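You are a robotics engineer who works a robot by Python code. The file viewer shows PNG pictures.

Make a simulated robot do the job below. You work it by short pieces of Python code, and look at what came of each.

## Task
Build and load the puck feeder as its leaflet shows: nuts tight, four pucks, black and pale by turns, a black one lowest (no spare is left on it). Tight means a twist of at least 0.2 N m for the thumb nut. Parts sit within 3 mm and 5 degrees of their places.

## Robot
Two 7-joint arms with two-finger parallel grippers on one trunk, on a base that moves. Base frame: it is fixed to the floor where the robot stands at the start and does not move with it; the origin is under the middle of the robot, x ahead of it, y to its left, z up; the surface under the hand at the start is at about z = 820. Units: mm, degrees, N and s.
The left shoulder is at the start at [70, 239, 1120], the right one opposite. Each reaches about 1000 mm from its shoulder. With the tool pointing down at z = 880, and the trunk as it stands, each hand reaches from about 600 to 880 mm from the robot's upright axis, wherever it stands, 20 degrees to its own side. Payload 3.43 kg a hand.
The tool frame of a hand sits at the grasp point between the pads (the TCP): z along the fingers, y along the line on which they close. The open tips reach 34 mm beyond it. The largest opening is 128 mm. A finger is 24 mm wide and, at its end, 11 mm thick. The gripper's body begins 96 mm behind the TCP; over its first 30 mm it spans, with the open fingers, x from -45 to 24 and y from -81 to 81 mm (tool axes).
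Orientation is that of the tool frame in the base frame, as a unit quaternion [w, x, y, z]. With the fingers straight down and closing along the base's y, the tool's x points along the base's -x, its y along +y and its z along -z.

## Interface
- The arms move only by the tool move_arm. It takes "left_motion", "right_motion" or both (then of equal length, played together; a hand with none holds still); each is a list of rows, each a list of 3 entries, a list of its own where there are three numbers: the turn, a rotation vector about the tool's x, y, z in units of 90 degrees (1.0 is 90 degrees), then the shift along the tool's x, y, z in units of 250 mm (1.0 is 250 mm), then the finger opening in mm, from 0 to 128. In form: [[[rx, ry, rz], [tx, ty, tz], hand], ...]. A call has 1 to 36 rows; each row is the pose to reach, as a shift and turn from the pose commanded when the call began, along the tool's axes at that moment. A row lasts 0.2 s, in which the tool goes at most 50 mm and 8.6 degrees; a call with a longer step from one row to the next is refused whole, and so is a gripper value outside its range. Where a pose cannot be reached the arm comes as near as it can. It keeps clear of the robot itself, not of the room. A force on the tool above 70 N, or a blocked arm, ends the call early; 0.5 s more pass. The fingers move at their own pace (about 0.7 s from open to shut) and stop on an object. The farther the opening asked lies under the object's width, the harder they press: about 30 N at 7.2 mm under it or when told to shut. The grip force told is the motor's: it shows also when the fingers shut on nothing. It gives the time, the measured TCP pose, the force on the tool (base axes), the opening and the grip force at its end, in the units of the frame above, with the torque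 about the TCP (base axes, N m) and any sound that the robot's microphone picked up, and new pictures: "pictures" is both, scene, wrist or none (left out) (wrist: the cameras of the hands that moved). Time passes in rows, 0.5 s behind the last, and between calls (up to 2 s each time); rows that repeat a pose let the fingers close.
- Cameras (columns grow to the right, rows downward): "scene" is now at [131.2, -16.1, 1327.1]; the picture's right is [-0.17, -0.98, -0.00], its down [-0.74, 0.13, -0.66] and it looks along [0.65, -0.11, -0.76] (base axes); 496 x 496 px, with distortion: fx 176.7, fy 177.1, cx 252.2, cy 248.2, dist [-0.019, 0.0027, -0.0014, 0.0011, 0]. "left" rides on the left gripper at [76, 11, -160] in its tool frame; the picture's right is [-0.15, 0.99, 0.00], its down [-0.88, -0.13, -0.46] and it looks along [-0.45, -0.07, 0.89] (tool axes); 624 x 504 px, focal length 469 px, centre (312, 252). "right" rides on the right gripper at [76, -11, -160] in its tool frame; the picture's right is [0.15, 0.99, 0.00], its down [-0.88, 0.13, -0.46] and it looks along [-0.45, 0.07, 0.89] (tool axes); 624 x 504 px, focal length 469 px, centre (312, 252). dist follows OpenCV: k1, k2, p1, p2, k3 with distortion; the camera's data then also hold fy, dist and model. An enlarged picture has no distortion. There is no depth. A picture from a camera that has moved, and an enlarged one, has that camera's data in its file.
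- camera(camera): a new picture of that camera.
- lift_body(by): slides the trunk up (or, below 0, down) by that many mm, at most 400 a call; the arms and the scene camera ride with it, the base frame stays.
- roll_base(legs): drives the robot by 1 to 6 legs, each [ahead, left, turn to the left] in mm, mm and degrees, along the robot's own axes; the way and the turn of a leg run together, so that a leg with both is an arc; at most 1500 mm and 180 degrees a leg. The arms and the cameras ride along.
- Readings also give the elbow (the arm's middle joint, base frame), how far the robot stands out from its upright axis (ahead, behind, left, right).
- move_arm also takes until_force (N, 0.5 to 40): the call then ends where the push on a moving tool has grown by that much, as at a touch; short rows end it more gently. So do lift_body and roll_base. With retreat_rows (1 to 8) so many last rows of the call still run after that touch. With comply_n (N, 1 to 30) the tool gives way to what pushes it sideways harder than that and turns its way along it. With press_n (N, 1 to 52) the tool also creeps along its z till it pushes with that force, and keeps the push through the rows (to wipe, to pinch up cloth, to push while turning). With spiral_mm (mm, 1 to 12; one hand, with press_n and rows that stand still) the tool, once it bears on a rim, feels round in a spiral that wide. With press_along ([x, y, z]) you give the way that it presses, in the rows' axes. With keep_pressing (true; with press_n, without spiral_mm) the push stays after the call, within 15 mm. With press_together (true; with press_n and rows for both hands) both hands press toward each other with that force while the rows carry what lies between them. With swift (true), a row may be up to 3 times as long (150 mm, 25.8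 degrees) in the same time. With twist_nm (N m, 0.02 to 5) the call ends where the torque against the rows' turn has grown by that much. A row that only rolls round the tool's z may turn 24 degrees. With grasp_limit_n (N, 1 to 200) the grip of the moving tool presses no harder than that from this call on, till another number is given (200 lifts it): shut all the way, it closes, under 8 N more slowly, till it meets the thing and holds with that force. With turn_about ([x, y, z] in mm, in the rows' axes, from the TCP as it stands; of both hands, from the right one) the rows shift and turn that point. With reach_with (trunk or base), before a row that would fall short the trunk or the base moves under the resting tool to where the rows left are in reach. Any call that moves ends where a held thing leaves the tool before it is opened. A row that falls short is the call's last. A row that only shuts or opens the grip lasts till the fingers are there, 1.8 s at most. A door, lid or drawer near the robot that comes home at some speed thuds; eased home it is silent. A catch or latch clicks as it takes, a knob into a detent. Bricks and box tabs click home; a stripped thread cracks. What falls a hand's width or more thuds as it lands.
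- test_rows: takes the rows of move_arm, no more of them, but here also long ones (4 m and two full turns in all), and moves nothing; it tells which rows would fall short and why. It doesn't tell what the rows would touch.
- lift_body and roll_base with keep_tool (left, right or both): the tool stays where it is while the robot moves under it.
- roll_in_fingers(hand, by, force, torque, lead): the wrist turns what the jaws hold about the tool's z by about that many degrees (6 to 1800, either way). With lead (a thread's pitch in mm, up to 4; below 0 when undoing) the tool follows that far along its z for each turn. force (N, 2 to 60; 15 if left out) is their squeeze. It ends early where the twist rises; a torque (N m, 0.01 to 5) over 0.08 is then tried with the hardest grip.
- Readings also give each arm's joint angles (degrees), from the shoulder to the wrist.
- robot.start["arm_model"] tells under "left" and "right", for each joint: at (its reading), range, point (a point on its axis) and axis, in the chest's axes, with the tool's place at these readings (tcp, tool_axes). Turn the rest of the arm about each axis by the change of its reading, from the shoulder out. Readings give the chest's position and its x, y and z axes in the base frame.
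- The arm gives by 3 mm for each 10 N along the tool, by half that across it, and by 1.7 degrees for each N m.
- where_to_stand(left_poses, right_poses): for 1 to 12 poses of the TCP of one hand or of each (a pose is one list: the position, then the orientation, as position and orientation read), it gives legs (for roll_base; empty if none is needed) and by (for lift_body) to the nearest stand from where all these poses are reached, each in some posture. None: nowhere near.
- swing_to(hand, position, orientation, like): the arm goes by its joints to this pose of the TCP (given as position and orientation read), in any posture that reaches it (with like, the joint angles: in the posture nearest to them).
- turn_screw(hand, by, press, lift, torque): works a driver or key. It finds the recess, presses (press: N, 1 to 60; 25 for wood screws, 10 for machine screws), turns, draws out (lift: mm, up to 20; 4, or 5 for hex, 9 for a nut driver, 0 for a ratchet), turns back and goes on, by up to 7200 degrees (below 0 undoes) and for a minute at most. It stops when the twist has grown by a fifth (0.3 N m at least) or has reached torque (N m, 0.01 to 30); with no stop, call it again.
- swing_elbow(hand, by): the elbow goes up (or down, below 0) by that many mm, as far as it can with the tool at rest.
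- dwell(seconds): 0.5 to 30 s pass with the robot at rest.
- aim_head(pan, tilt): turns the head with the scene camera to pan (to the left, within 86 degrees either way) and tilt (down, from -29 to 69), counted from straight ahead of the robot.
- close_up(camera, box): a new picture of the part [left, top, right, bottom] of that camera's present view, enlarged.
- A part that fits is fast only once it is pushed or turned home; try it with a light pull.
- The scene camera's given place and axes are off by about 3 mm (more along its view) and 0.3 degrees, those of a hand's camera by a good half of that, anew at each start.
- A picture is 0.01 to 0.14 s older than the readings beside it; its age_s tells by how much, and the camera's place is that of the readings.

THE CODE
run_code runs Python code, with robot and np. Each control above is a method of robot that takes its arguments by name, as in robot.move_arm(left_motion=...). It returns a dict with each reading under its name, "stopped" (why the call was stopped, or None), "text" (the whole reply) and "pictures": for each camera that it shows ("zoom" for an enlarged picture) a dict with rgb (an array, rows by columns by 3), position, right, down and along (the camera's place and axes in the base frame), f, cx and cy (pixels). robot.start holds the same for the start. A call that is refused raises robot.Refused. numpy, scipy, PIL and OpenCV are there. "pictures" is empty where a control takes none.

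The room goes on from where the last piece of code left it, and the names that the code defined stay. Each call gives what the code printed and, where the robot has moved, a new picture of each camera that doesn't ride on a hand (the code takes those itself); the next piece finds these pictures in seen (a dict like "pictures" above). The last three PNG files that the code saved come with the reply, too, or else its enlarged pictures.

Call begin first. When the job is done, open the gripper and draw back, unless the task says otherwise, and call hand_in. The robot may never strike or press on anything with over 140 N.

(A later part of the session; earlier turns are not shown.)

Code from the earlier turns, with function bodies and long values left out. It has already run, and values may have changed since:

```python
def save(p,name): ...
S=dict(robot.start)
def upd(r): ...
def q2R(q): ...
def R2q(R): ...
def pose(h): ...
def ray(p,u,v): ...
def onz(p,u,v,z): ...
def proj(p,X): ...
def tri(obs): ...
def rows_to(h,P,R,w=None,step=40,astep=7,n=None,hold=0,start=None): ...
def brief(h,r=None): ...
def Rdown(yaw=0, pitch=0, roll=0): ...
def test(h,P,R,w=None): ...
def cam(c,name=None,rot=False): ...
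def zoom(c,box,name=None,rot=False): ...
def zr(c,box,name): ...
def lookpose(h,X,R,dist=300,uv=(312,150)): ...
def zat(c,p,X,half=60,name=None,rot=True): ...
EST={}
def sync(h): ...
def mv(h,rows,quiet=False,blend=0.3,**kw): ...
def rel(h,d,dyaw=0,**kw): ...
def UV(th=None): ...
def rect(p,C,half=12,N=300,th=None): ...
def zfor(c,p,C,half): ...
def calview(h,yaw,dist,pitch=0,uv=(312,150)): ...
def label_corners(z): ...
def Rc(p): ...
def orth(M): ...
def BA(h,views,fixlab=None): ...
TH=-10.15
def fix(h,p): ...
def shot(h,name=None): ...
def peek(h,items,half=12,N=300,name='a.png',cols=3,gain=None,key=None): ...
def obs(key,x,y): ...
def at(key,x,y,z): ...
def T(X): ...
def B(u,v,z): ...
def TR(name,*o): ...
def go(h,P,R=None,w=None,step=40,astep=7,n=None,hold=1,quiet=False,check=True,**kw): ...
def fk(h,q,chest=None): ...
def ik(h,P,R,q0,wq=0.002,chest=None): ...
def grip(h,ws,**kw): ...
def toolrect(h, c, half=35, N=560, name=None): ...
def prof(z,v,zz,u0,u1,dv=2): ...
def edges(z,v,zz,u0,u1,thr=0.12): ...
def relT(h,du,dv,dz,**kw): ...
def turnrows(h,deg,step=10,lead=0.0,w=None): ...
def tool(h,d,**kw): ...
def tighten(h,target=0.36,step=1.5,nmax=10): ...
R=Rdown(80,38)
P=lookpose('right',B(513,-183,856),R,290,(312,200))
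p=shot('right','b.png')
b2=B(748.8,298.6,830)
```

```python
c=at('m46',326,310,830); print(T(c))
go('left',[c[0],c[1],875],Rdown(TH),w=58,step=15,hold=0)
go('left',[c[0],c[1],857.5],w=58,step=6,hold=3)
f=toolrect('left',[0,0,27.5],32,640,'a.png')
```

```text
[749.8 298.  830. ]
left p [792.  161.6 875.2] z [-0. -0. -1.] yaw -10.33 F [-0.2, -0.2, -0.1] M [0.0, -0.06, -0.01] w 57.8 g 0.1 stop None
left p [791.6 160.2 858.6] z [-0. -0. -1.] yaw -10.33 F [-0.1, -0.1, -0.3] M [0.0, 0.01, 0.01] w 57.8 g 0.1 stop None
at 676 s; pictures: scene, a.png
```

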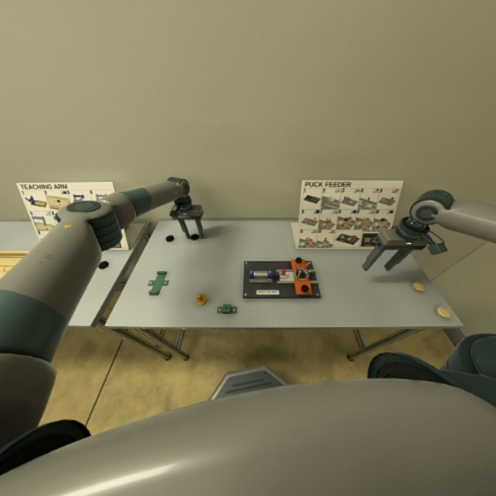

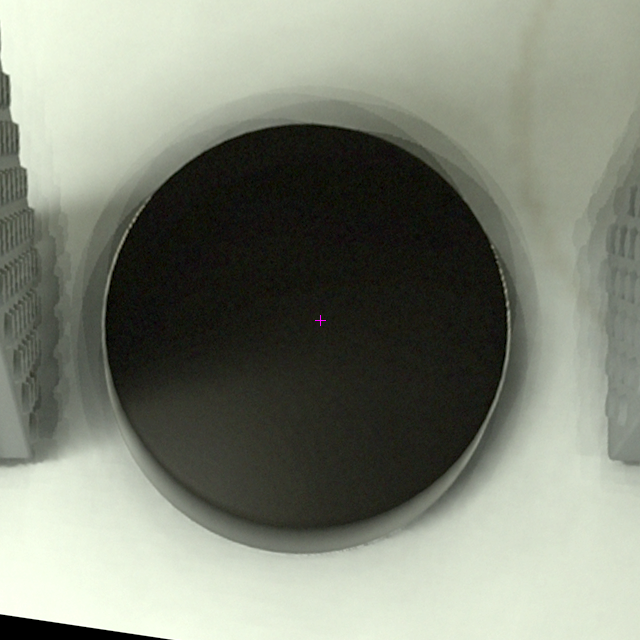

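```python
tool('left',[0.3,1.4,0.4],hold=1)
grip('left',[50,44,40,34,34])
zpick=pose('left')[0][2]
rel('left',[0,0,25],step=8)
f=toolrect('left',[0,0,27.5],32,640,'a.png')
rel('left',[0,0,90],step=25)
go('left',B(600,60,975),Rdown(TH),step=30)
CG=B(513.0,-183.2,858.5)
go('left',[CG[0],CG[1],965],Rdown(TH),step=30,hold=0)
go('left',[CG[0],CG[1],951],step=7,hold=3); print(S['left_joint angles'])
f=toolrect('left',[0,0,951-907],32,640,'b.png')
```

```text
left p [790.7 162.  857.2] z [-0. -0. -1.] yaw -10.33 F [-0.6, 1.0, 0.7] M [-0.01, -0.03, 0.02] w 57.8 g 0.0 stop None
left p [790.9 162.3 857.1] z [-0. -0. -1.] yaw -10.33 F [0.3, -0.1, 0.2] M [0.0, 0.04, -0.01] w 39.5 g 27.0 stop None
left p [789.4 161.3 881.5] z [-0.  0. -1.] yaw -10.33 F [-0.5, 0.2, -0.1] M [0.0, 0.0, 0.02] w 39.5 g 27.4 stop None
left p [789.2 164.4 973.7] z [-0.01 -0.   -1.  ] yaw -10.33 F [-1.3, 0.5, 0.6] M [-0.03, -0.02, 0.01] w 39.5 g 26.9 stop None
left p [599.3 -47.2 974.7] z [-0.  0. -1.] yaw -10.33 F [-0.3, -0.1, 0.0] M [0.0, -0.01, 0.01] w 39.5 g 27.1 stop None
left p [ 470.6 -272.5  962.1] z [ 0.01 -0.   -1.  ] yaw -10.1 F [-0.2, 0.2, 0.4] M [-0.02, -0.02, -0.02] w 39.5 g 27.2 stop None
left p [ 472.  -270.4  949.4] z [ 0.01 -0.   -1.  ] yaw -10.21 F [0.1, -0.7, 0.3] M [0.03, 0.03, -0.02] w 39.5 g 27.5 stop None
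[93.6, -19.9, -102.6, 75.9, -83.7, 77.1, -95.4]
at 686 s; pictures: scene, a.png, b.png
```

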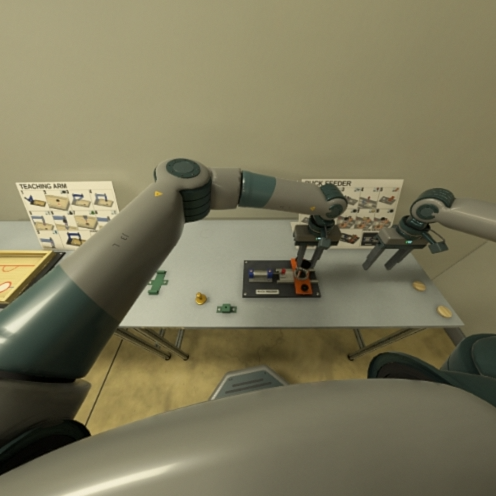

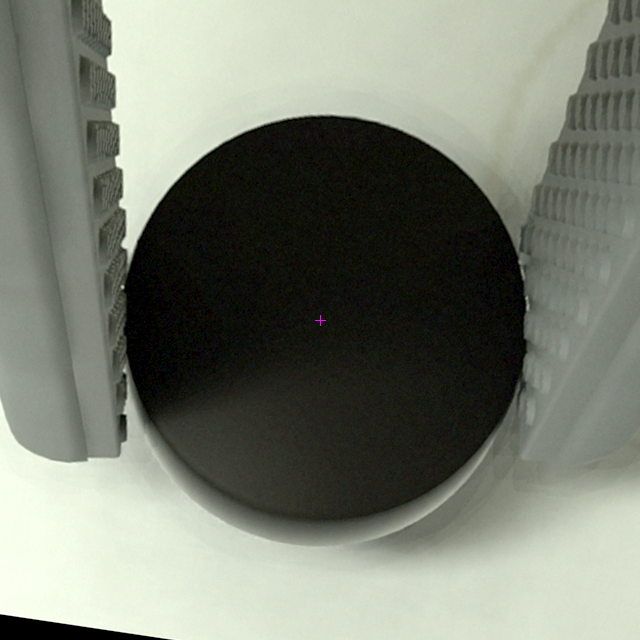

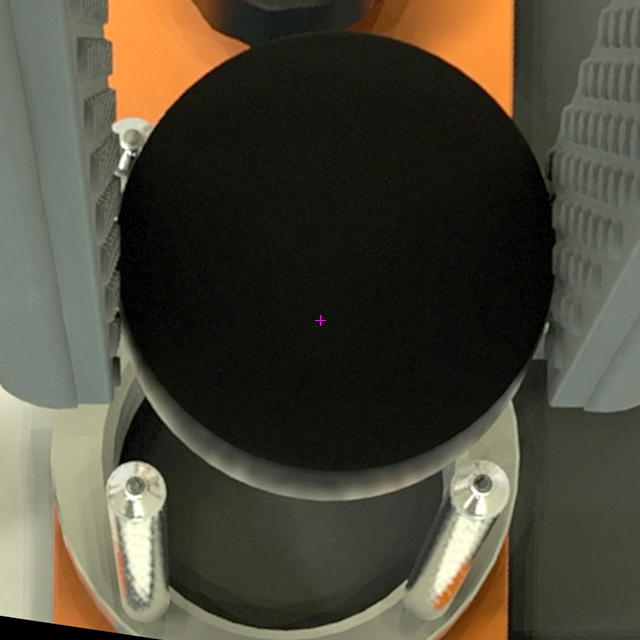

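```python
print(list(pose('left')[1][:,2].round(4)),list(EST['left'][1][:,2].round(4)))
p,R=EST['left']; go('left',p+R@np.array([-0.7,1.9,0]),Rdown(TH),hold=1,blend=0)
r=rel('left',[0,0,-50],step=2.5,hold=0,until_force=4)
f=toolrect('left',[2,0,pose('left')[0][2]-858.5],34,680,'a.png')
```

```text
[np.float64(0.0058), np.float64(-0.0025), np.float64(-1.0)] [np.float64(0.003), np.float64(-0.0013), np.float64(-1.0)]
left p [ 472.7 -269.2  948.8] z [-0.01 -0.   -1.  ] yaw -10.21 F [-0.2, 0.7, 0.4] M [0.0, 0.02, -0.01] w 39.5 g 27.1 stop None
left p [ 473.9 -268.8  899.1] z [-0.01 -0.   -1.  ] yaw -10.21 F [-0.3, -0.6, 0.9] M [-0.03, 0.0, 0.02] w 39.5 g 27.5 stop None
at 692 s; pictures: scene, a.png
```

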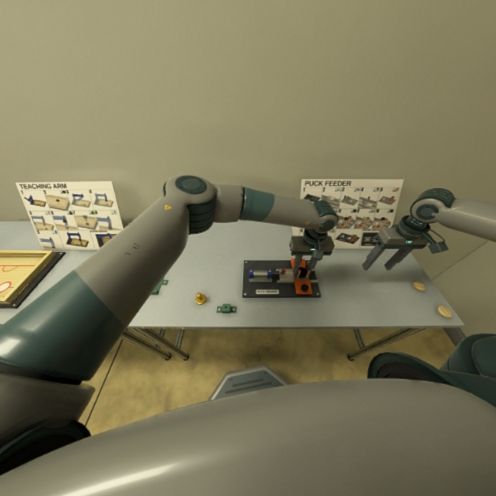

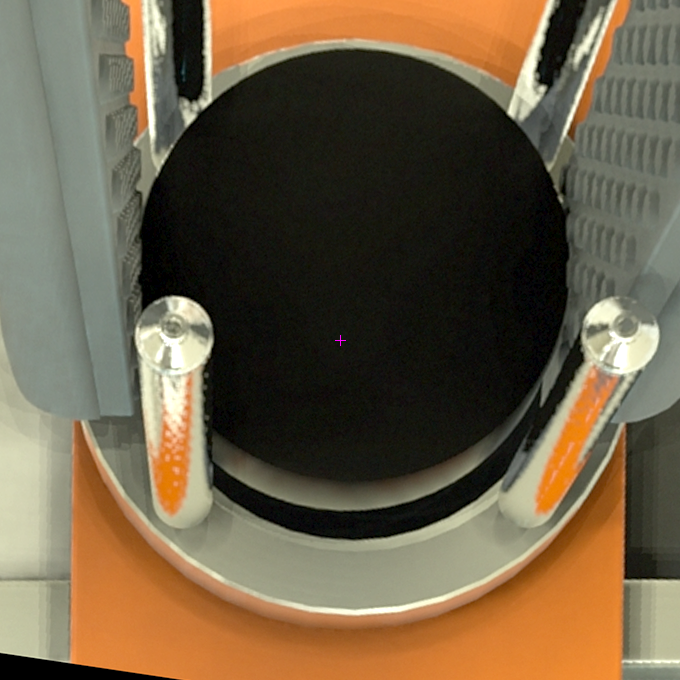

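```python
tool('left',[0.6,-0.85,0],hold=1)
r=rel('left',[0,0,-10],step=0.7,hold=0,until_force=3)
f=toolrect('left',[2,0,34],34,680,'a.png')
```

```text
left p [ 471.7 -269.   898.3] z [-0.  0. -1.] yaw -10.21 F [0.5, 0.5, 0.4] M [-0.01, 0.0, -0.02] w 39.5 g 27.6 stop None
  >> stopped in row 15 (left hand) : the force on the tool changed by as much as was asked; the commanded pose now lies on the row's line, as far along as the tool got
left p [ 474.4 -270.8  892. ] z [-0.  0. -1.] yaw -10.21 F [-0.4, -0.6, 1.0] M [0.03, 0.01, -0.01] w 39.5 g 27.2 stop stopped in row 15 (left hand): the force on the tool changed by as much as was asked; the commanded pose now lies on the row's line, as far along as the tool got
at 696 s; pictures: scene, a.png
```

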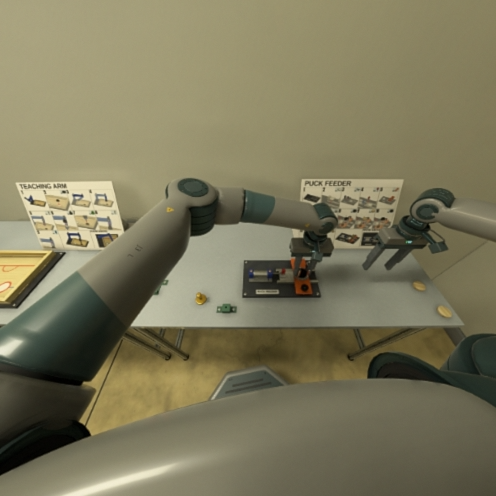

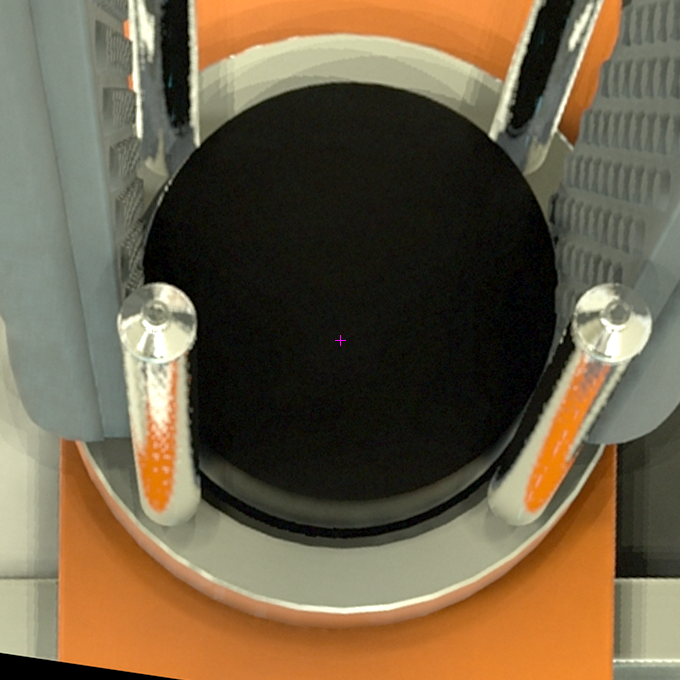

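```python
rel('left',[0,0,0.9],hold=1)
r=grip('left',[50,50,50]); print([k for k in r if 'sound' in k])
f=toolrect('left',[0,0,51],34,680,'a.png')
rel('left',[0,0,62],step=7,hold=1)
peek('left',dict(c=list(B(513,-183.2,842))+[36]),N=648,name='b.png')
```

```text
left p [ 473.8 -268.9  892.2] z [-0.  0. -1.] yaw -10.21 F [-1.0, -0.2, -0.7] M [0.03, -0.01, -0.02] w 39.5 g 27.5 stop None
left p [ 473.6 -269.8  890.9] z [ 0.  0. -1.] yaw -10.1 F [-0.4, -0.2, -0.5] M [0.01, -0.01, 0.02] w 49.6 g 0.0 stop None
[]
left p [ 471.9 -268.2  954.2] z [ 0.  0. -1.] yaw -10.1 F [0.7, -0.2, -0.7] M [0.01, -0.01, 0.0] w 49.6 g 0.0 stop None
montage m47 cam [ 400.73 -244.16 1114.38]
at 700 s; pictures: scene, a.png, b.png
```

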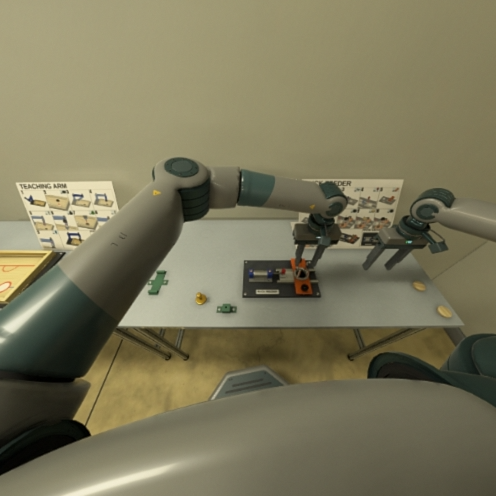

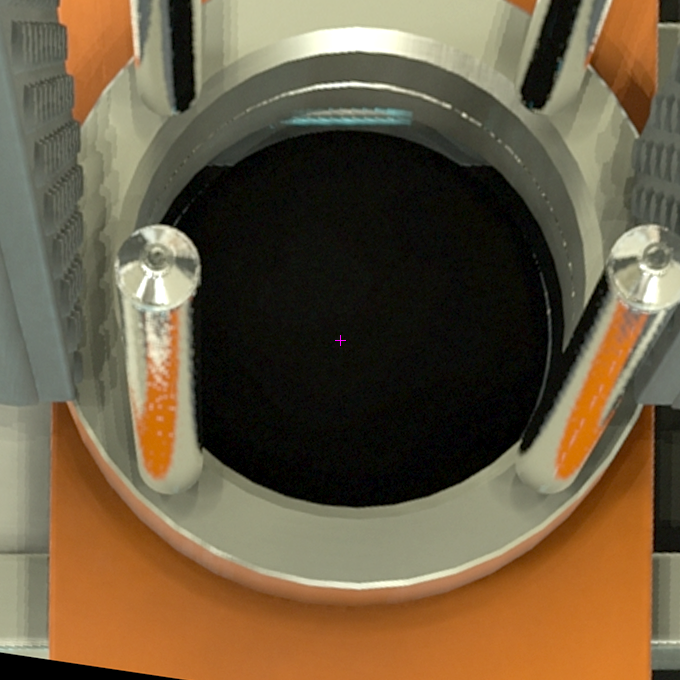

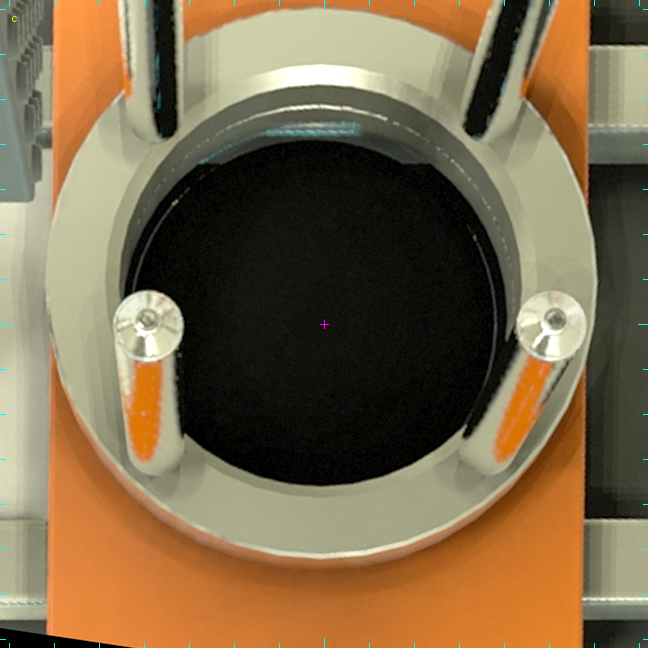

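```python
go('left',B(560,60,975),Rdown(TH),w=62)
b1=B(737.7,420.6,830)
go('left',[b1[0],b1[1],960],Rdown(TH),w=62)
pa=B(471.7,-648,830)
go('right',[pa[0],pa[1],915],Rdown(TH),w=62,hold=3); print(S['right_joint angles'])
peek('right',dict(b=list(pa)+[32]),N=640,name='a.png')
```

```text
left p [559.3 -38.6 975.2] z [ 0.  0. -1.] yaw -10.1 F [-0.4, -0.1, 0.7] M [-0.03, 0.0, 0.02] w 61.7 g 0.1 stop None
left p [798.8 287.  961. ] z [ 0.  0. -1.] yaw -10.1 F [0.0, 1.2, -0.1] M [-0.02, -0.01, 0.02] w 61.7 g 0.0 stop None
right p [ 347.9 -719.8  912.2] z [ 0. -0. -1.] yaw -10.21 F [0.3, 0.5, -0.2] M [-0.01, -0.01, -0.02] w 61.7 g 0.1 stop None
[64.5, 100.6, -84.1, 97.3, 92.2, -70.1, 6.8]
montage m48 cam [ 271.93 -716.82 1073.41]
at 707 s; pictures: scene, a.png
```

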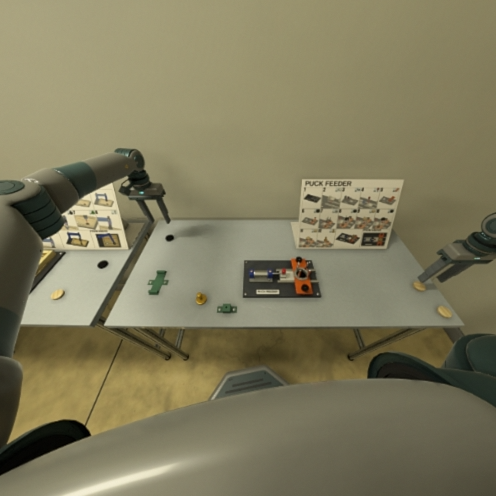

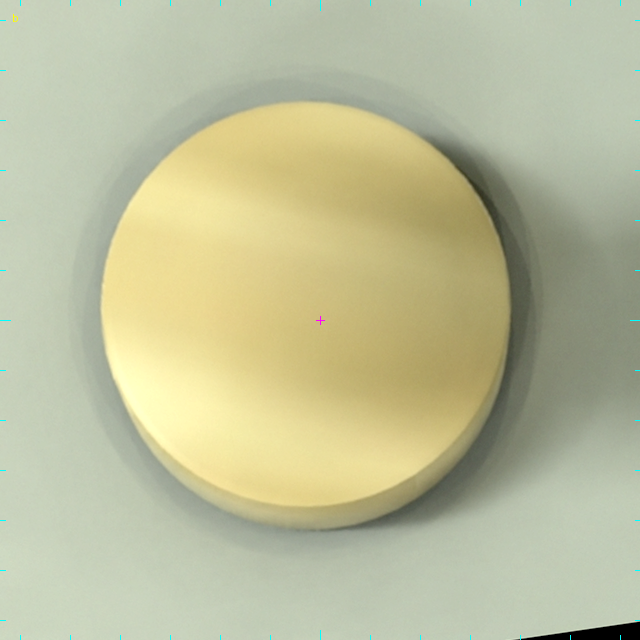

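```python
c=at('m48',305,305,830); print(T(c))
go('right',[c[0],c[1],875],Rdown(TH),w=58,step=15,hold=0)
go('right',[c[0],c[1],857.5],w=58,step=6,hold=3)
f=toolrect('right',[0,0,27.5],32,640,'a.png'); print(S['right_joint angles'])
```

```text
[ 473.2 -646.5  830. ]
right p [ 353.  -720.1  873.2] z [-0.  0. -1.] yaw -10.21 F [0.1, -0.9, 0.3] M [-0.01, 0.01, 0.0] w 57.7 g 0.0 stop None
right p [ 350.9 -721.   856.3] z [ 0.  0. -1.] yaw -10.44 F [0.9, 0.3, 1.0] M [-0.05, 0.0, 0.01] w 57.7 g 0.0 stop None
[60.7, 97.2, -88.5, 94.1, 91.8, -62.0, 6.8]
at 710 s; pictures: scene, a.png
```

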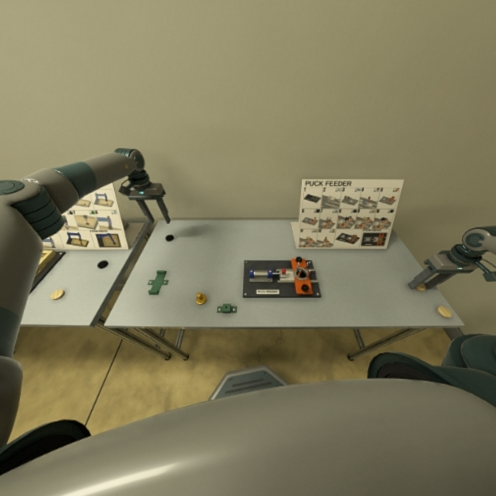

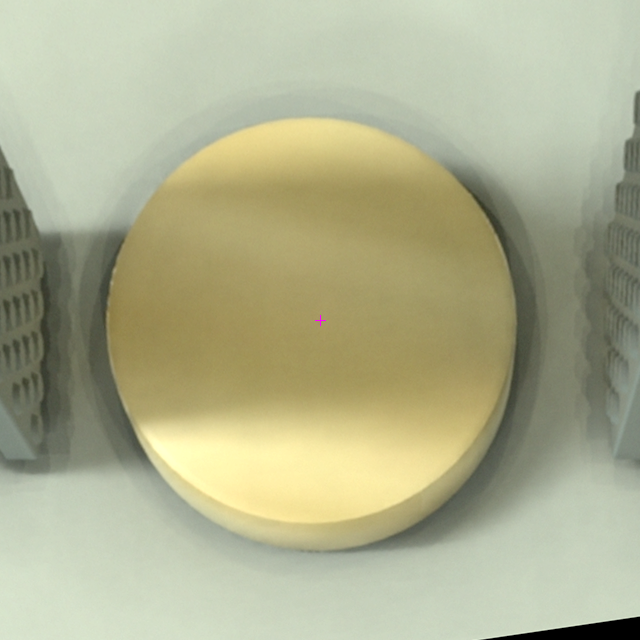

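```python
tool('right',[0.2,1.3,-0.4],hold=1)
grip('right',[50,44,40,34,34])
rel('right',[0,0,25],step=8)
f=toolrect('right',[0,0,27.5],32,640,'a.png')
go('right',[450,-680,925],Rdown(TH),step=25); print(S['right_joint angles'])
go('right',[465,-430,955],Rdown(TH),step=30); print(S['right_joint angles'])
go('right',[CG[0],CG[1],962],Rdown(TH),step=25,hold=0)
go('right',[CG[0],CG[1],951],step=6,hold=3); print(S['right_joint angles'])
f=toolrect('right',[0,0,951-907],32,640,'b.png'); print(pose('right')[1][:,2].round(4).tolist())
```

```text
right p [ 352.7 -719.6  857.1] z [ 0.  0. -1.] yaw -10.44 F [0.8, -0.2, 0.3] M [0.0, -0.04, 0.01] w 57.7 g 0.0 stop None
right p [ 352.2 -719.1  856.7] z [-0. -0. -1.] yaw -10.33 F [0.0, -0.7, -0.6] M [0.03, 0.01, 0.0] w 39.6 g 27.8 stop None
right p [ 351.4 -719.1  882. ] z [-0. -0. -1.] yaw -10.33 F [0.3, 0.2, 0.5] M [-0.01, 0.03, 0.0] w 39.6 g 27.4 stop None
right p [ 450.  -681.7  925.1] z [-0. -0. -1.] yaw -10.33 F [0.2, -0.7, 0.2] M [0.03, -0.03, 0.02] w 39.6 g 27.6 stop None
[65.6, 88.1, -76.5, 91.6, 88.6, -79.2, 13.8]
right p [ 462.1 -430.5  952.9] z [-0.  0. -1.] yaw -10.33 F [-0.7, -0.1, -0.2] M [0.0, 0.02, -0.02] w 39.6 g 27.2 stop None
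[72.8, 76.0, -78.0, 122.0, 83.8, -88.1, 56.0]
right p [ 473.8 -271.2  960.9] z [-0. -0. -1.] yaw -10.33 F [0.0, 0.1, -0.4] M [-0.04, -0.01, 0.02] w 39.6 g 27.4 stop None
right p [ 473.  -269.   951.4] z [-0.  0. -1.] yaw -10.33 F [-1.0, -0.4, 0.3] M [-0.02, -0.01, -0.02] w 39.6 g 27.7 stop None
[73.3, 55.9, -78.2, 128.0, 81.2, -94.0, 81.1]
[-0.002, 0.0002, -1.0]
at 721 s; pictures: scene, a.png, b.png
```

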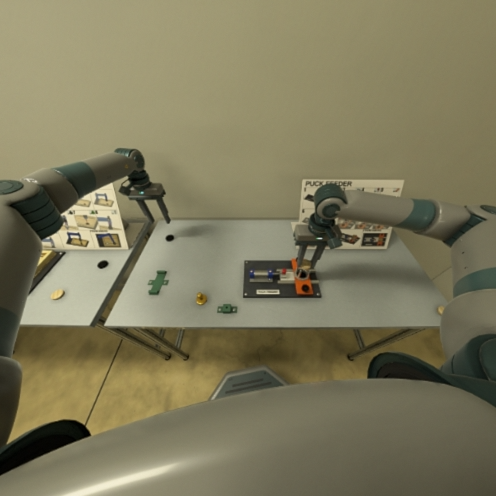

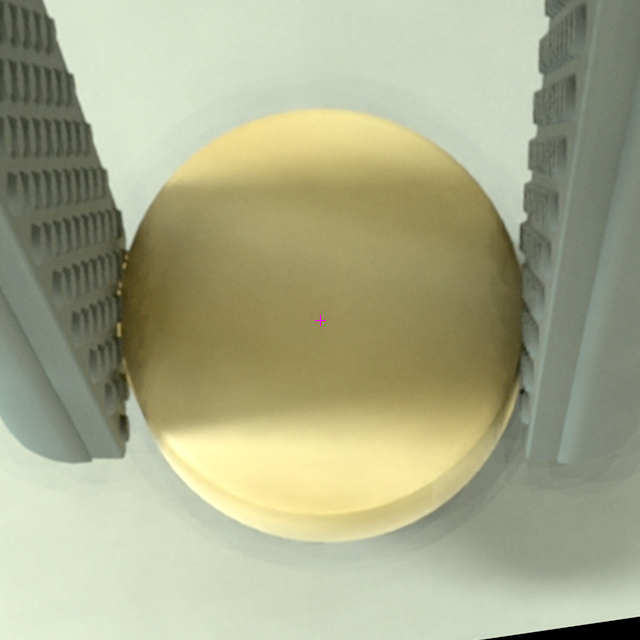

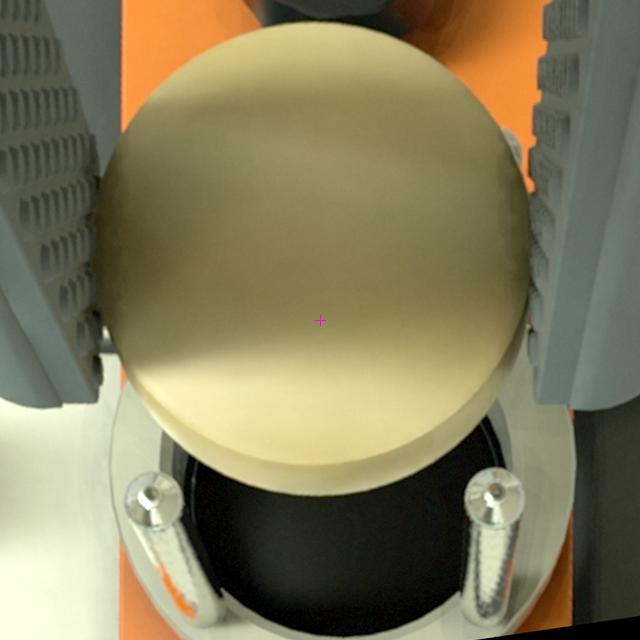

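```python
tool('right',[0.6,0.05,0],hold=1)
r=rel('right',[0,0,-52],step=2.5,hold=0,until_force=4)
f=toolrect('right',[2,0,pose('right')[0][2]-858.3],34,680,'a.png')
```

```text
right p [ 472.8 -270.6  950.8] z [-0.  0. -1.] yaw -10.33 F [0.7, 0.3, 0.1] M [0.04, 0.02, 0.04] w 39.6 g 28.0 stop None
right p [ 472.2 -270.   899.4] z [-0. -0. -1.] yaw -10.21 F [-0.2, 1.0, 0.3] M [-0.01, 0.03, 0.02] w 39.6 g 27.2 stop None
at 726 s; pictures: scene, a.png
```

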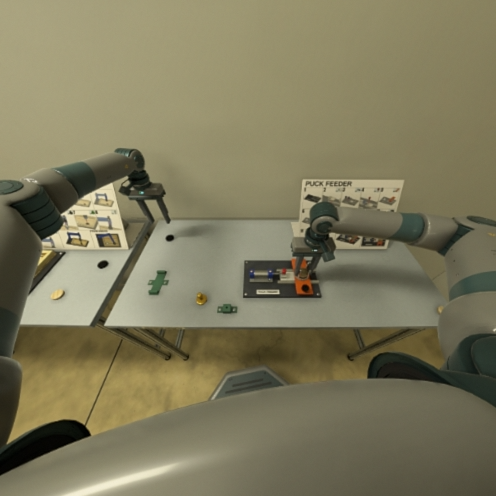

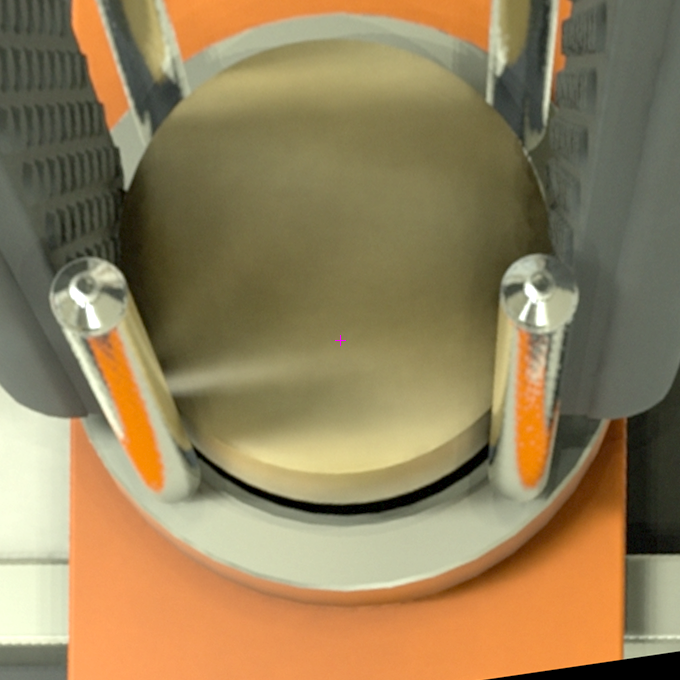

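```python
tool('right',[-1.1,-0.4,0],hold=1)
r=rel('right',[0,0,-11],step=0.7,hold=0,until_force=3)
f=toolrect('right',[2,0,34],34,560,'a.png')
if pose('right')[0][2]<894:
    rel('right',[0,0,0.9],hold=1)
    grip('right',[50,50,50])
    rel('right',[0,0,62],step=7,hold=1)
    peek('right',dict(c=list(B(513,-183.2,852))+[36]),N=648,name='b.png')
```

```text
right p [ 472.4 -269.5  898.9] z [-0.  0. -1.] yaw -10.33 F [0.7, 0.0, -0.3] M [-0.02, 0.01, 0.02] w 39.6 g 27.5 stop None
  >> stopped in row 15 (right hand) : the force on the tool changed by as much as was asked; the commanded pose now lies on the row's line, as far along as the tool got
right p [ 473.7 -270.7  891.2] z [-0.  0. -1.] yaw -10.33 F [-0.7, 1.4, 0.8] M [0.04, 0.03, -0.01] w 39.6 g 27.2 stop stopped in row 15 (right hand): the force on the tool changed by as much as was asked; the commanded pose now lies on the row's line, as far along as the tool got
right p [ 473.5 -270.   891.9] z [-0.  0. -1.] yaw -10.33 F [0.3, 0.3, -0.7] M [0.01, 0.0, -0.02] w 39.6 g 27.9 stop None
right p [ 473.5 -270.4  892.2] z [-0.  0. -1.] yaw -9.87 F [-0.6, -0.3, -0.2] M [-0.02, -0.01, 0.03] w 49.7 g 0.1 stop None
right p [ 471.9 -271.   955.4] z [-0.  0. -1.] yaw -9.64 F [-0.1, 0.7, 0.1] M [0.0, -0.01, 0.01] w 49.7 g 0.0 stop None
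montage m49 cam [ 396.39 -268.33 1115.37]
at 733 s; pictures: scene, a.png, b.png
```

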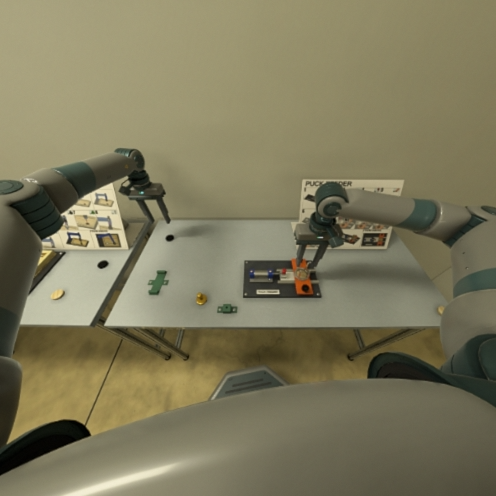

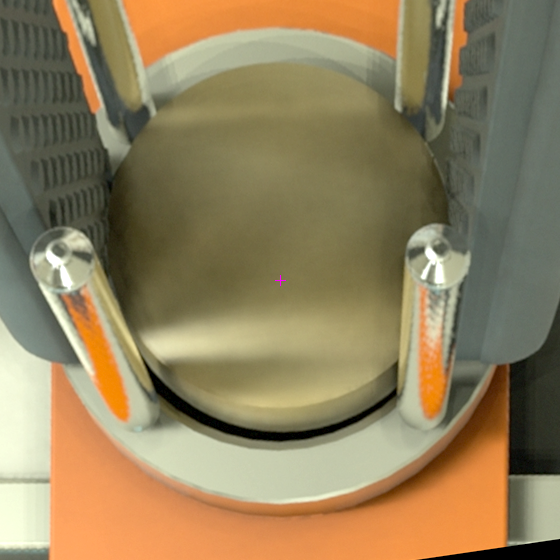

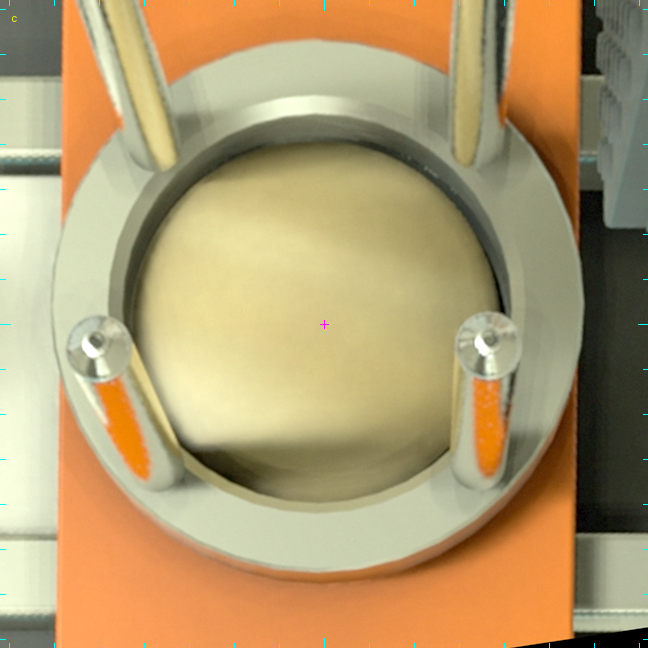

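```python
go('right',[465,-440,955],Rdown(TH),w=62)
go('right',[440,-660,940],Rdown(TH),w=62)
go('left',[b1[0],b1[1],915],Rdown(TH),w=62,hold=3); print(S['left_joint angles'])
peek('left',dict(b=list(b1)+[32]),N=640,name='a.png')
```

```text
right p [ 465.8 -440.6  955. ] z [ 0. -0. -1.] yaw -9.76 F [0.1, 0.2, -0.2] M [0.01, -0.02, -0.02] w 61.7 g 0.1 stop None
right p [ 439.1 -660.7  940.2] z [ 0.01  0.   -1.  ] yaw -9.76 F [0.0, -0.2, 0.1] M [0.0, 0.0, 0.02] w 61.7 g 0.0 stop None
left p [799.6 286.5 916.8] z [ 0.  0. -1.] yaw -10.1 F [0.6, 0.2, 0.9] M [0.0, 0.03, 0.0] w 61.7 g 0.0 stop None
[87.6, 23.5, -102.3, 45.8, -82.4, 78.7, -168.3]
montage m50 cam [ 727.62  310.5  1076.75]
at 739 s; pictures: scene, a.png
```

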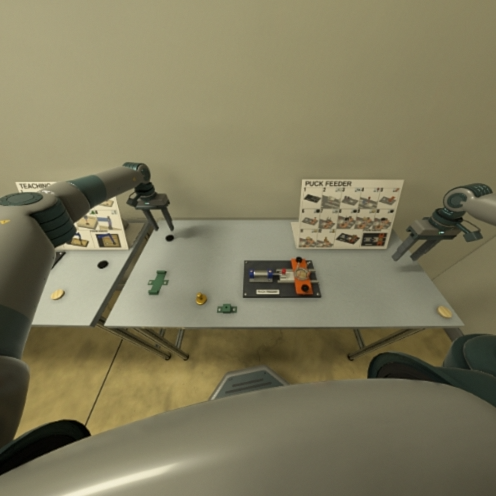

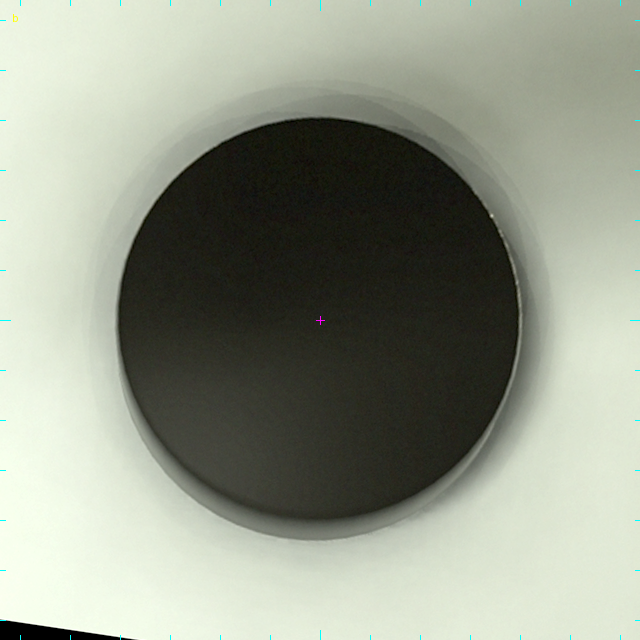

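```python
c=at('m50',320,319,830); print(T(c))
go('left',[c[0],c[1],875],Rdown(10),w=58,step=15,hold=0)
go('left',[c[0],c[1],857.8],w=58,step=6,hold=3)
f=toolrect('left',[0,0,27.5],32,640,'a.png')
```

```text
[737.8 420.6 830. ]
left p [800.6 286.4 878.7] z [ 0.01  0.   -1.  ] yaw 9.87 F [-0.8, 0.4, 0.3] M [0.0, 0.0, 0.01] w 57.9 g 0.1 stop None
left p [799.2 285.9 859. ] z [ 0.01  0.   -1.  ] yaw 9.87 F [0.3, -0.3, -0.3] M [0.0, 0.02, 0.01] w 57.9 g 0.1 stop None
at 741 s; pictures: scene, a.png
```

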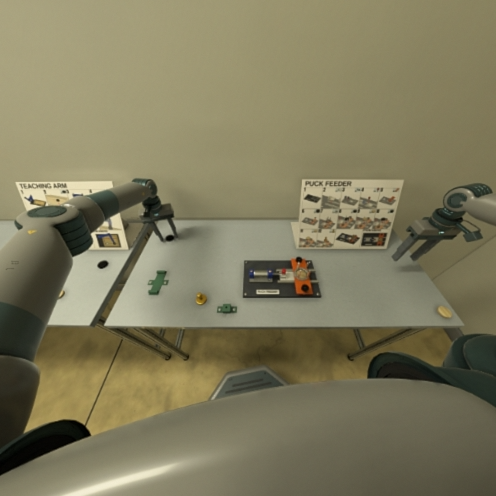

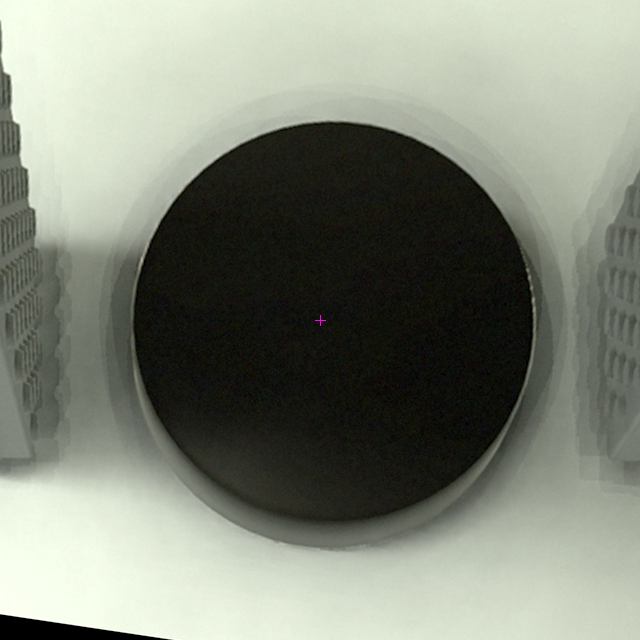

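```python
tool('left',[-0.2,-1.1,1.3],hold=1)
grip('left',[50,44,40,34,34])
rel('left',[0,0,25],step=8)
f=toolrect('left',[0,0,27.5],32,640,'a.png')
rel('left',[0,0,90],step=25)
go('left',B(600,60,975),Rdown(TH),step=30)
go('left',[CG[0],CG[1],965],Rdown(TH),step=30,hold=1)
go('left',[CG[0],CG[1],951],step=7,hold=3); print(S['left_joint angles'])
f=toolrect('left',[0,0,pose('left')[0][2]-906.5],32,640,'b.png'); print(pose('left')[1][:,2].round(4).tolist())
```

```text
left p [799.8 284.2 857.7] z [ 0.01  0.   -1.  ] yaw 9.87 F [0.1, -0.2, 0.2] M [0.02, 0.02, 0.04] w 57.9 g 0.1 stop None
left p [800.  284.  857.8] z [ 0. -0. -1.] yaw 9.64 F [0.1, 0.0, 0.9] M [0.02, -0.01, -0.01] w 39.3 g 27.0 stop None
left p [799.9 283.  882.5] z [ 0. -0. -1.] yaw 9.64 F [-0.6, 0.2, 1.0] M [0.0, -0.01, -0.01] w 39.3 g 26.9 stop None
left p [800.4 285.1 972.5] z [-0. -0. -1.] yaw 9.76 F [0.3, -0.8, -0.4] M [0.02, 0.01, 0.01] w 39.3 g 26.8 stop None
left p [601.9 -44.9 977.5] z [-0.01 -0.01 -1.  ] yaw -10.21 F [0.2, 0.1, 0.0] M [-0.03, -0.03, -0.01] w 39.3 g 27.2 stop None
left p [ 473.  -269.4  963.7] z [-0. -0. -1.] yaw -9.98 F [-0.2, 0.1, 0.6] M [0.0, -0.01, 0.01] w 39.3 g 27.5 stop None
left p [ 472.1 -271.7  951.8] z [-0. -0. -1.] yaw -9.98 F [0.7, -0.6, 0.1] M [0.0, -0.02, 0.0] w 39.3 g 27.7 stop None
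[92.9, -19.5, -101.0, 75.9, -84.5, 78.7, -95.4]
[-0.0003, -0.004, -1.0]
at 753 s; pictures: scene, a.png, b.png
```

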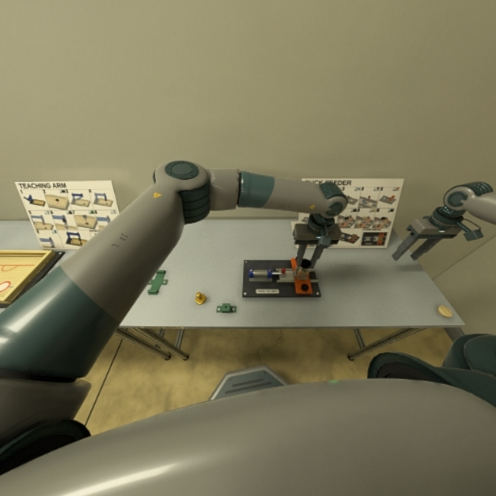

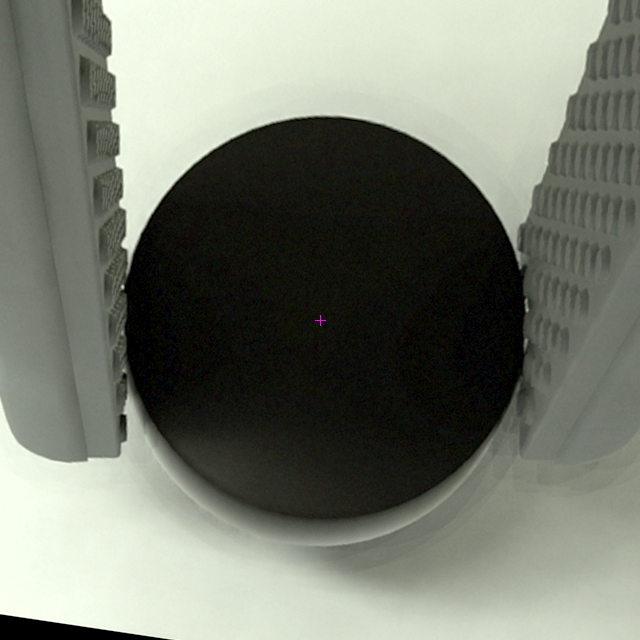

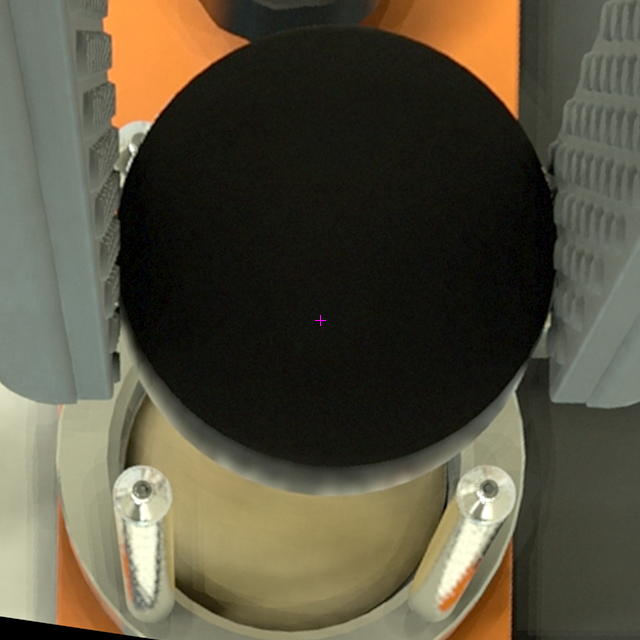

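```python
tool('left',[-0.1,1.0,0],hold=1)
r=rel('left',[0,0,-52],step=2.5,hold=0,until_force=4)
f=toolrect('left',[2,0,pose('left')[0][2]-858.3],34,680,'a.png')
```

```text
left p [ 472.5 -271.1  951.4] z [-0. -0. -1.] yaw -9.98 F [0.1, 0.2, -0.4] M [0.0, -0.01, 0.01] w 39.3 g 26.9 stop None
left p [ 473.  -271.1  900.5] z [-0. -0. -1.] yaw -9.98 F [-1.1, 0.4, 0.5] M [-0.02, 0.0, 0.03] w 39.3 g 26.4 stop None
at 759 s; pictures: scene, a.png
```

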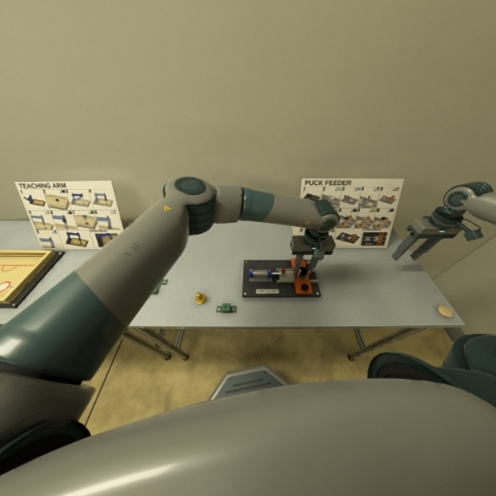

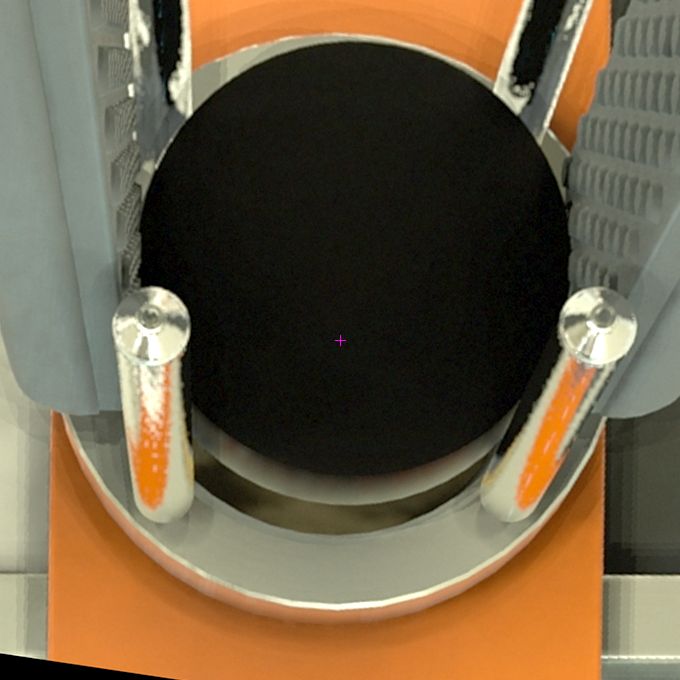

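```python
tool('left',[0.2,0.95,0],hold=1)
r=rel('left',[0,0,-12],step=0.7,hold=0,until_force=3)
f=toolrect('left',[2,0,34],34,560,'a.png')
if pose('left')[0][2]<894.5:
    rel('left',[0,0,0.9],hold=1)
    grip('left',[50,50,50])
    rel('left',[0,0,62],step=7,hold=1)
    peek('left',dict(c=list(B(513,-183.2,862))+[36]),N=648,name='b.png')
```

```text
left p [ 472.2 -268.9  899.4] z [-0. -0. -1.] yaw -9.98 F [-0.5, 0.5, -0.3] M [0.01, -0.05, 0.02] w 39.3 g 27.2 stop None
  >> stopped in row 17 (left hand) : the force on the tool changed by as much as was asked; the commanded pose now lies on the row's line, as far along as the tool got
left p [ 471.3 -268.   892. ] z [-0. -0. -1.] yaw -9.98 F [0.0, -0.7, 1.2] M [-0.01, 0.02, 0.0] w 39.3 g 26.8 stop stopped in row 17 (left hand): the force on the tool changed by as much as was asked; the commanded pose now lies on the row's line, as far along as the tool got
left p [ 472.4 -268.1  892.3] z [-0. -0. -1.] yaw -9.98 F [-0.9, 0.1, -0.5] M [0.02, 0.0, 0.0] w 39.3 g 27.4 stop None
left p [ 472.8 -269.7  892.2] z [-0. -0. -1.] yaw -9.98 F [-0.7, 0.9, -0.7] M [0.01, -0.02, -0.03] w 49.5 g 0.1 stop None
left p [ 471.9 -270.5  953.7] z [-0. -0. -1.] yaw -9.98 F [0.6, -0.1, 0.0] M [0.01, -0.02, -0.02] w 49.5 g 0.1 stop None
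montage m51 cam [ 400.32 -243.75 1114.14]
at 767 s; pictures: scene, a.png, b.png
```

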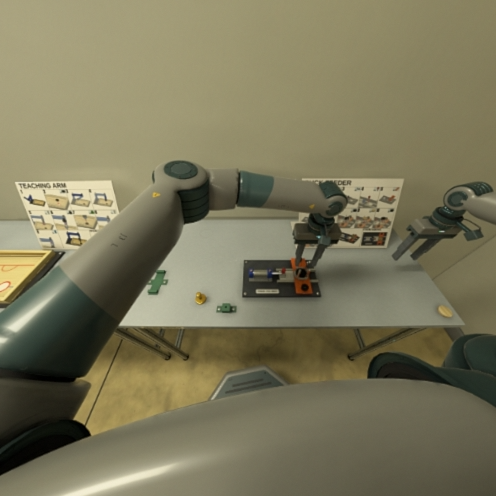

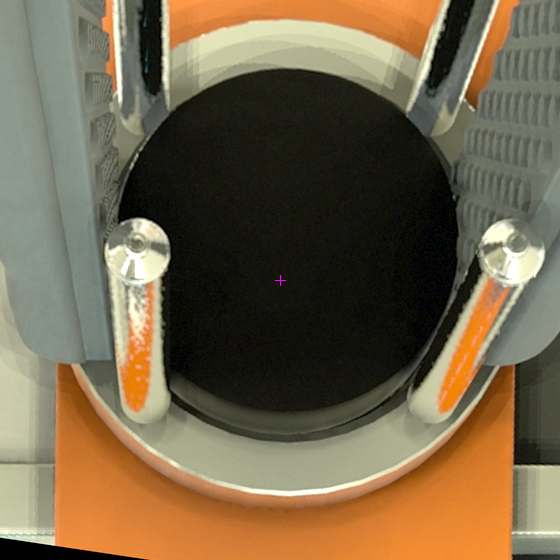

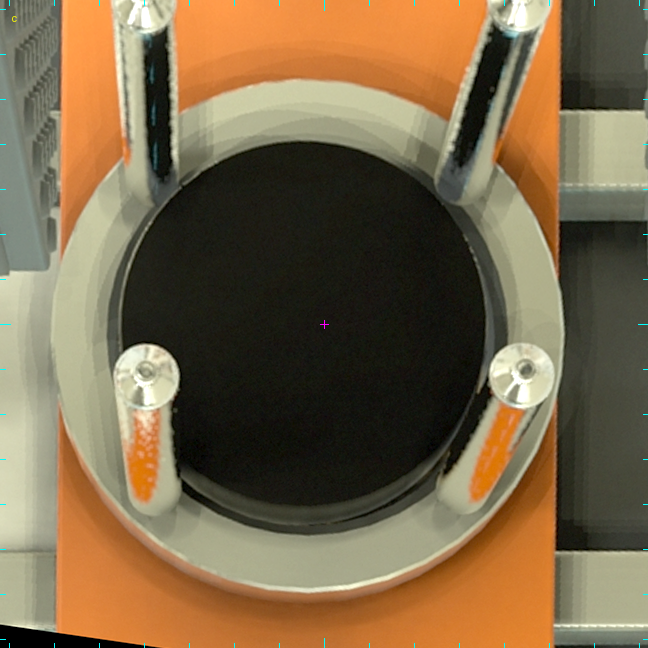

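```python
go('left',B(500,60,975),Rdown(TH),w=50)
go('left',B(420,201,960),Rdown(TH),w=50)
pb=B(370,-676,830)
go('right',[pb[0],pb[1],915],Rdown(-25),w=62,hold=3); print(S['right_joint angles'])
peek('right',dict(b=list(pb)+[32]),N=640,name='a.png')
```

```text
left p [504.  -33.2 974.6] z [ 0.  0. -1.] yaw -10.1 F [1.7, 0.4, -1.3] M [0.01, 0.02, -0.02] w 49.5 g 0.1 stop None
left p [450.2 123.5 960. ] z [ 0.  0. -1.] yaw -10.1 F [-0.2, 0.2, -0.4] M [-0.01, -0.01, 0.02] w 49.5 g 0.1 stop None
right p [ 244.6 -732.3  913.7] z [ 0.01  0.   -1.  ] yaw -24.71 F [-0.1, -0.2, 0.6] M [-0.01, 0.01, -0.05] w 61.7 g 0.2 stop None
[57.9, 112.9, -87.4, 104.2, 95.9, -60.4, 14.8]
montage m52 cam [ 170.9  -709.52 1073.6 ]
at 773 s; pictures: scene, a.png
```

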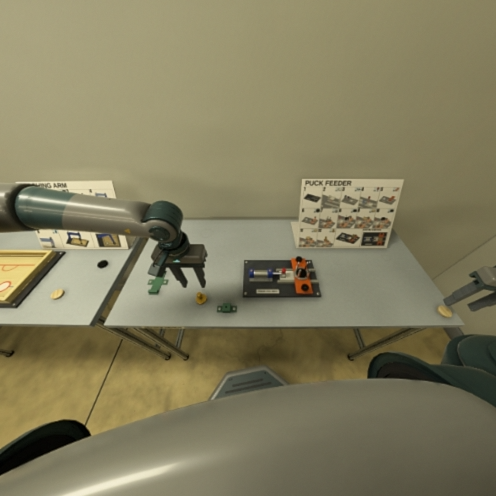

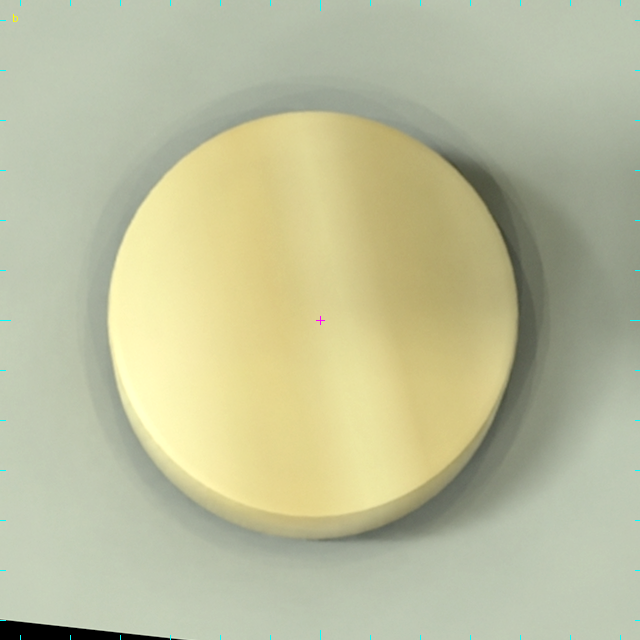

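```python
c=at('m52',313,314,830); print(T(c))
go('right',[c[0],c[1],875],Rdown(-25),w=58,step=15,hold=0)
go('right',[c[0],c[1],857.8],w=58,step=6,hold=3)
f=toolrect('right',[0,0,27.5],32,640,'a.png'); print(S['right_joint angles'])
```

```text
[ 370.6 -675.3  830. ]
right p [ 244.5 -732.6  874.4] z [ 0.  0. -1.] yaw -24.6 F [-0.2, -0.1, 0.2] M [0.03, -0.03, 0.02] w 57.8 g 0.1 stop None
right p [ 246.1 -731.8  856.7] z [ 0. -0. -1.] yaw -24.49 F [-0.4, -0.7, -0.4] M [0.0, 0.02, 0.0] w 57.8 g 0.1 stop None
[56.0, 108.7, -93.4, 101.6, 94.2, -52.6, 15.8]
at 775 s; pictures: scene, a.png
```

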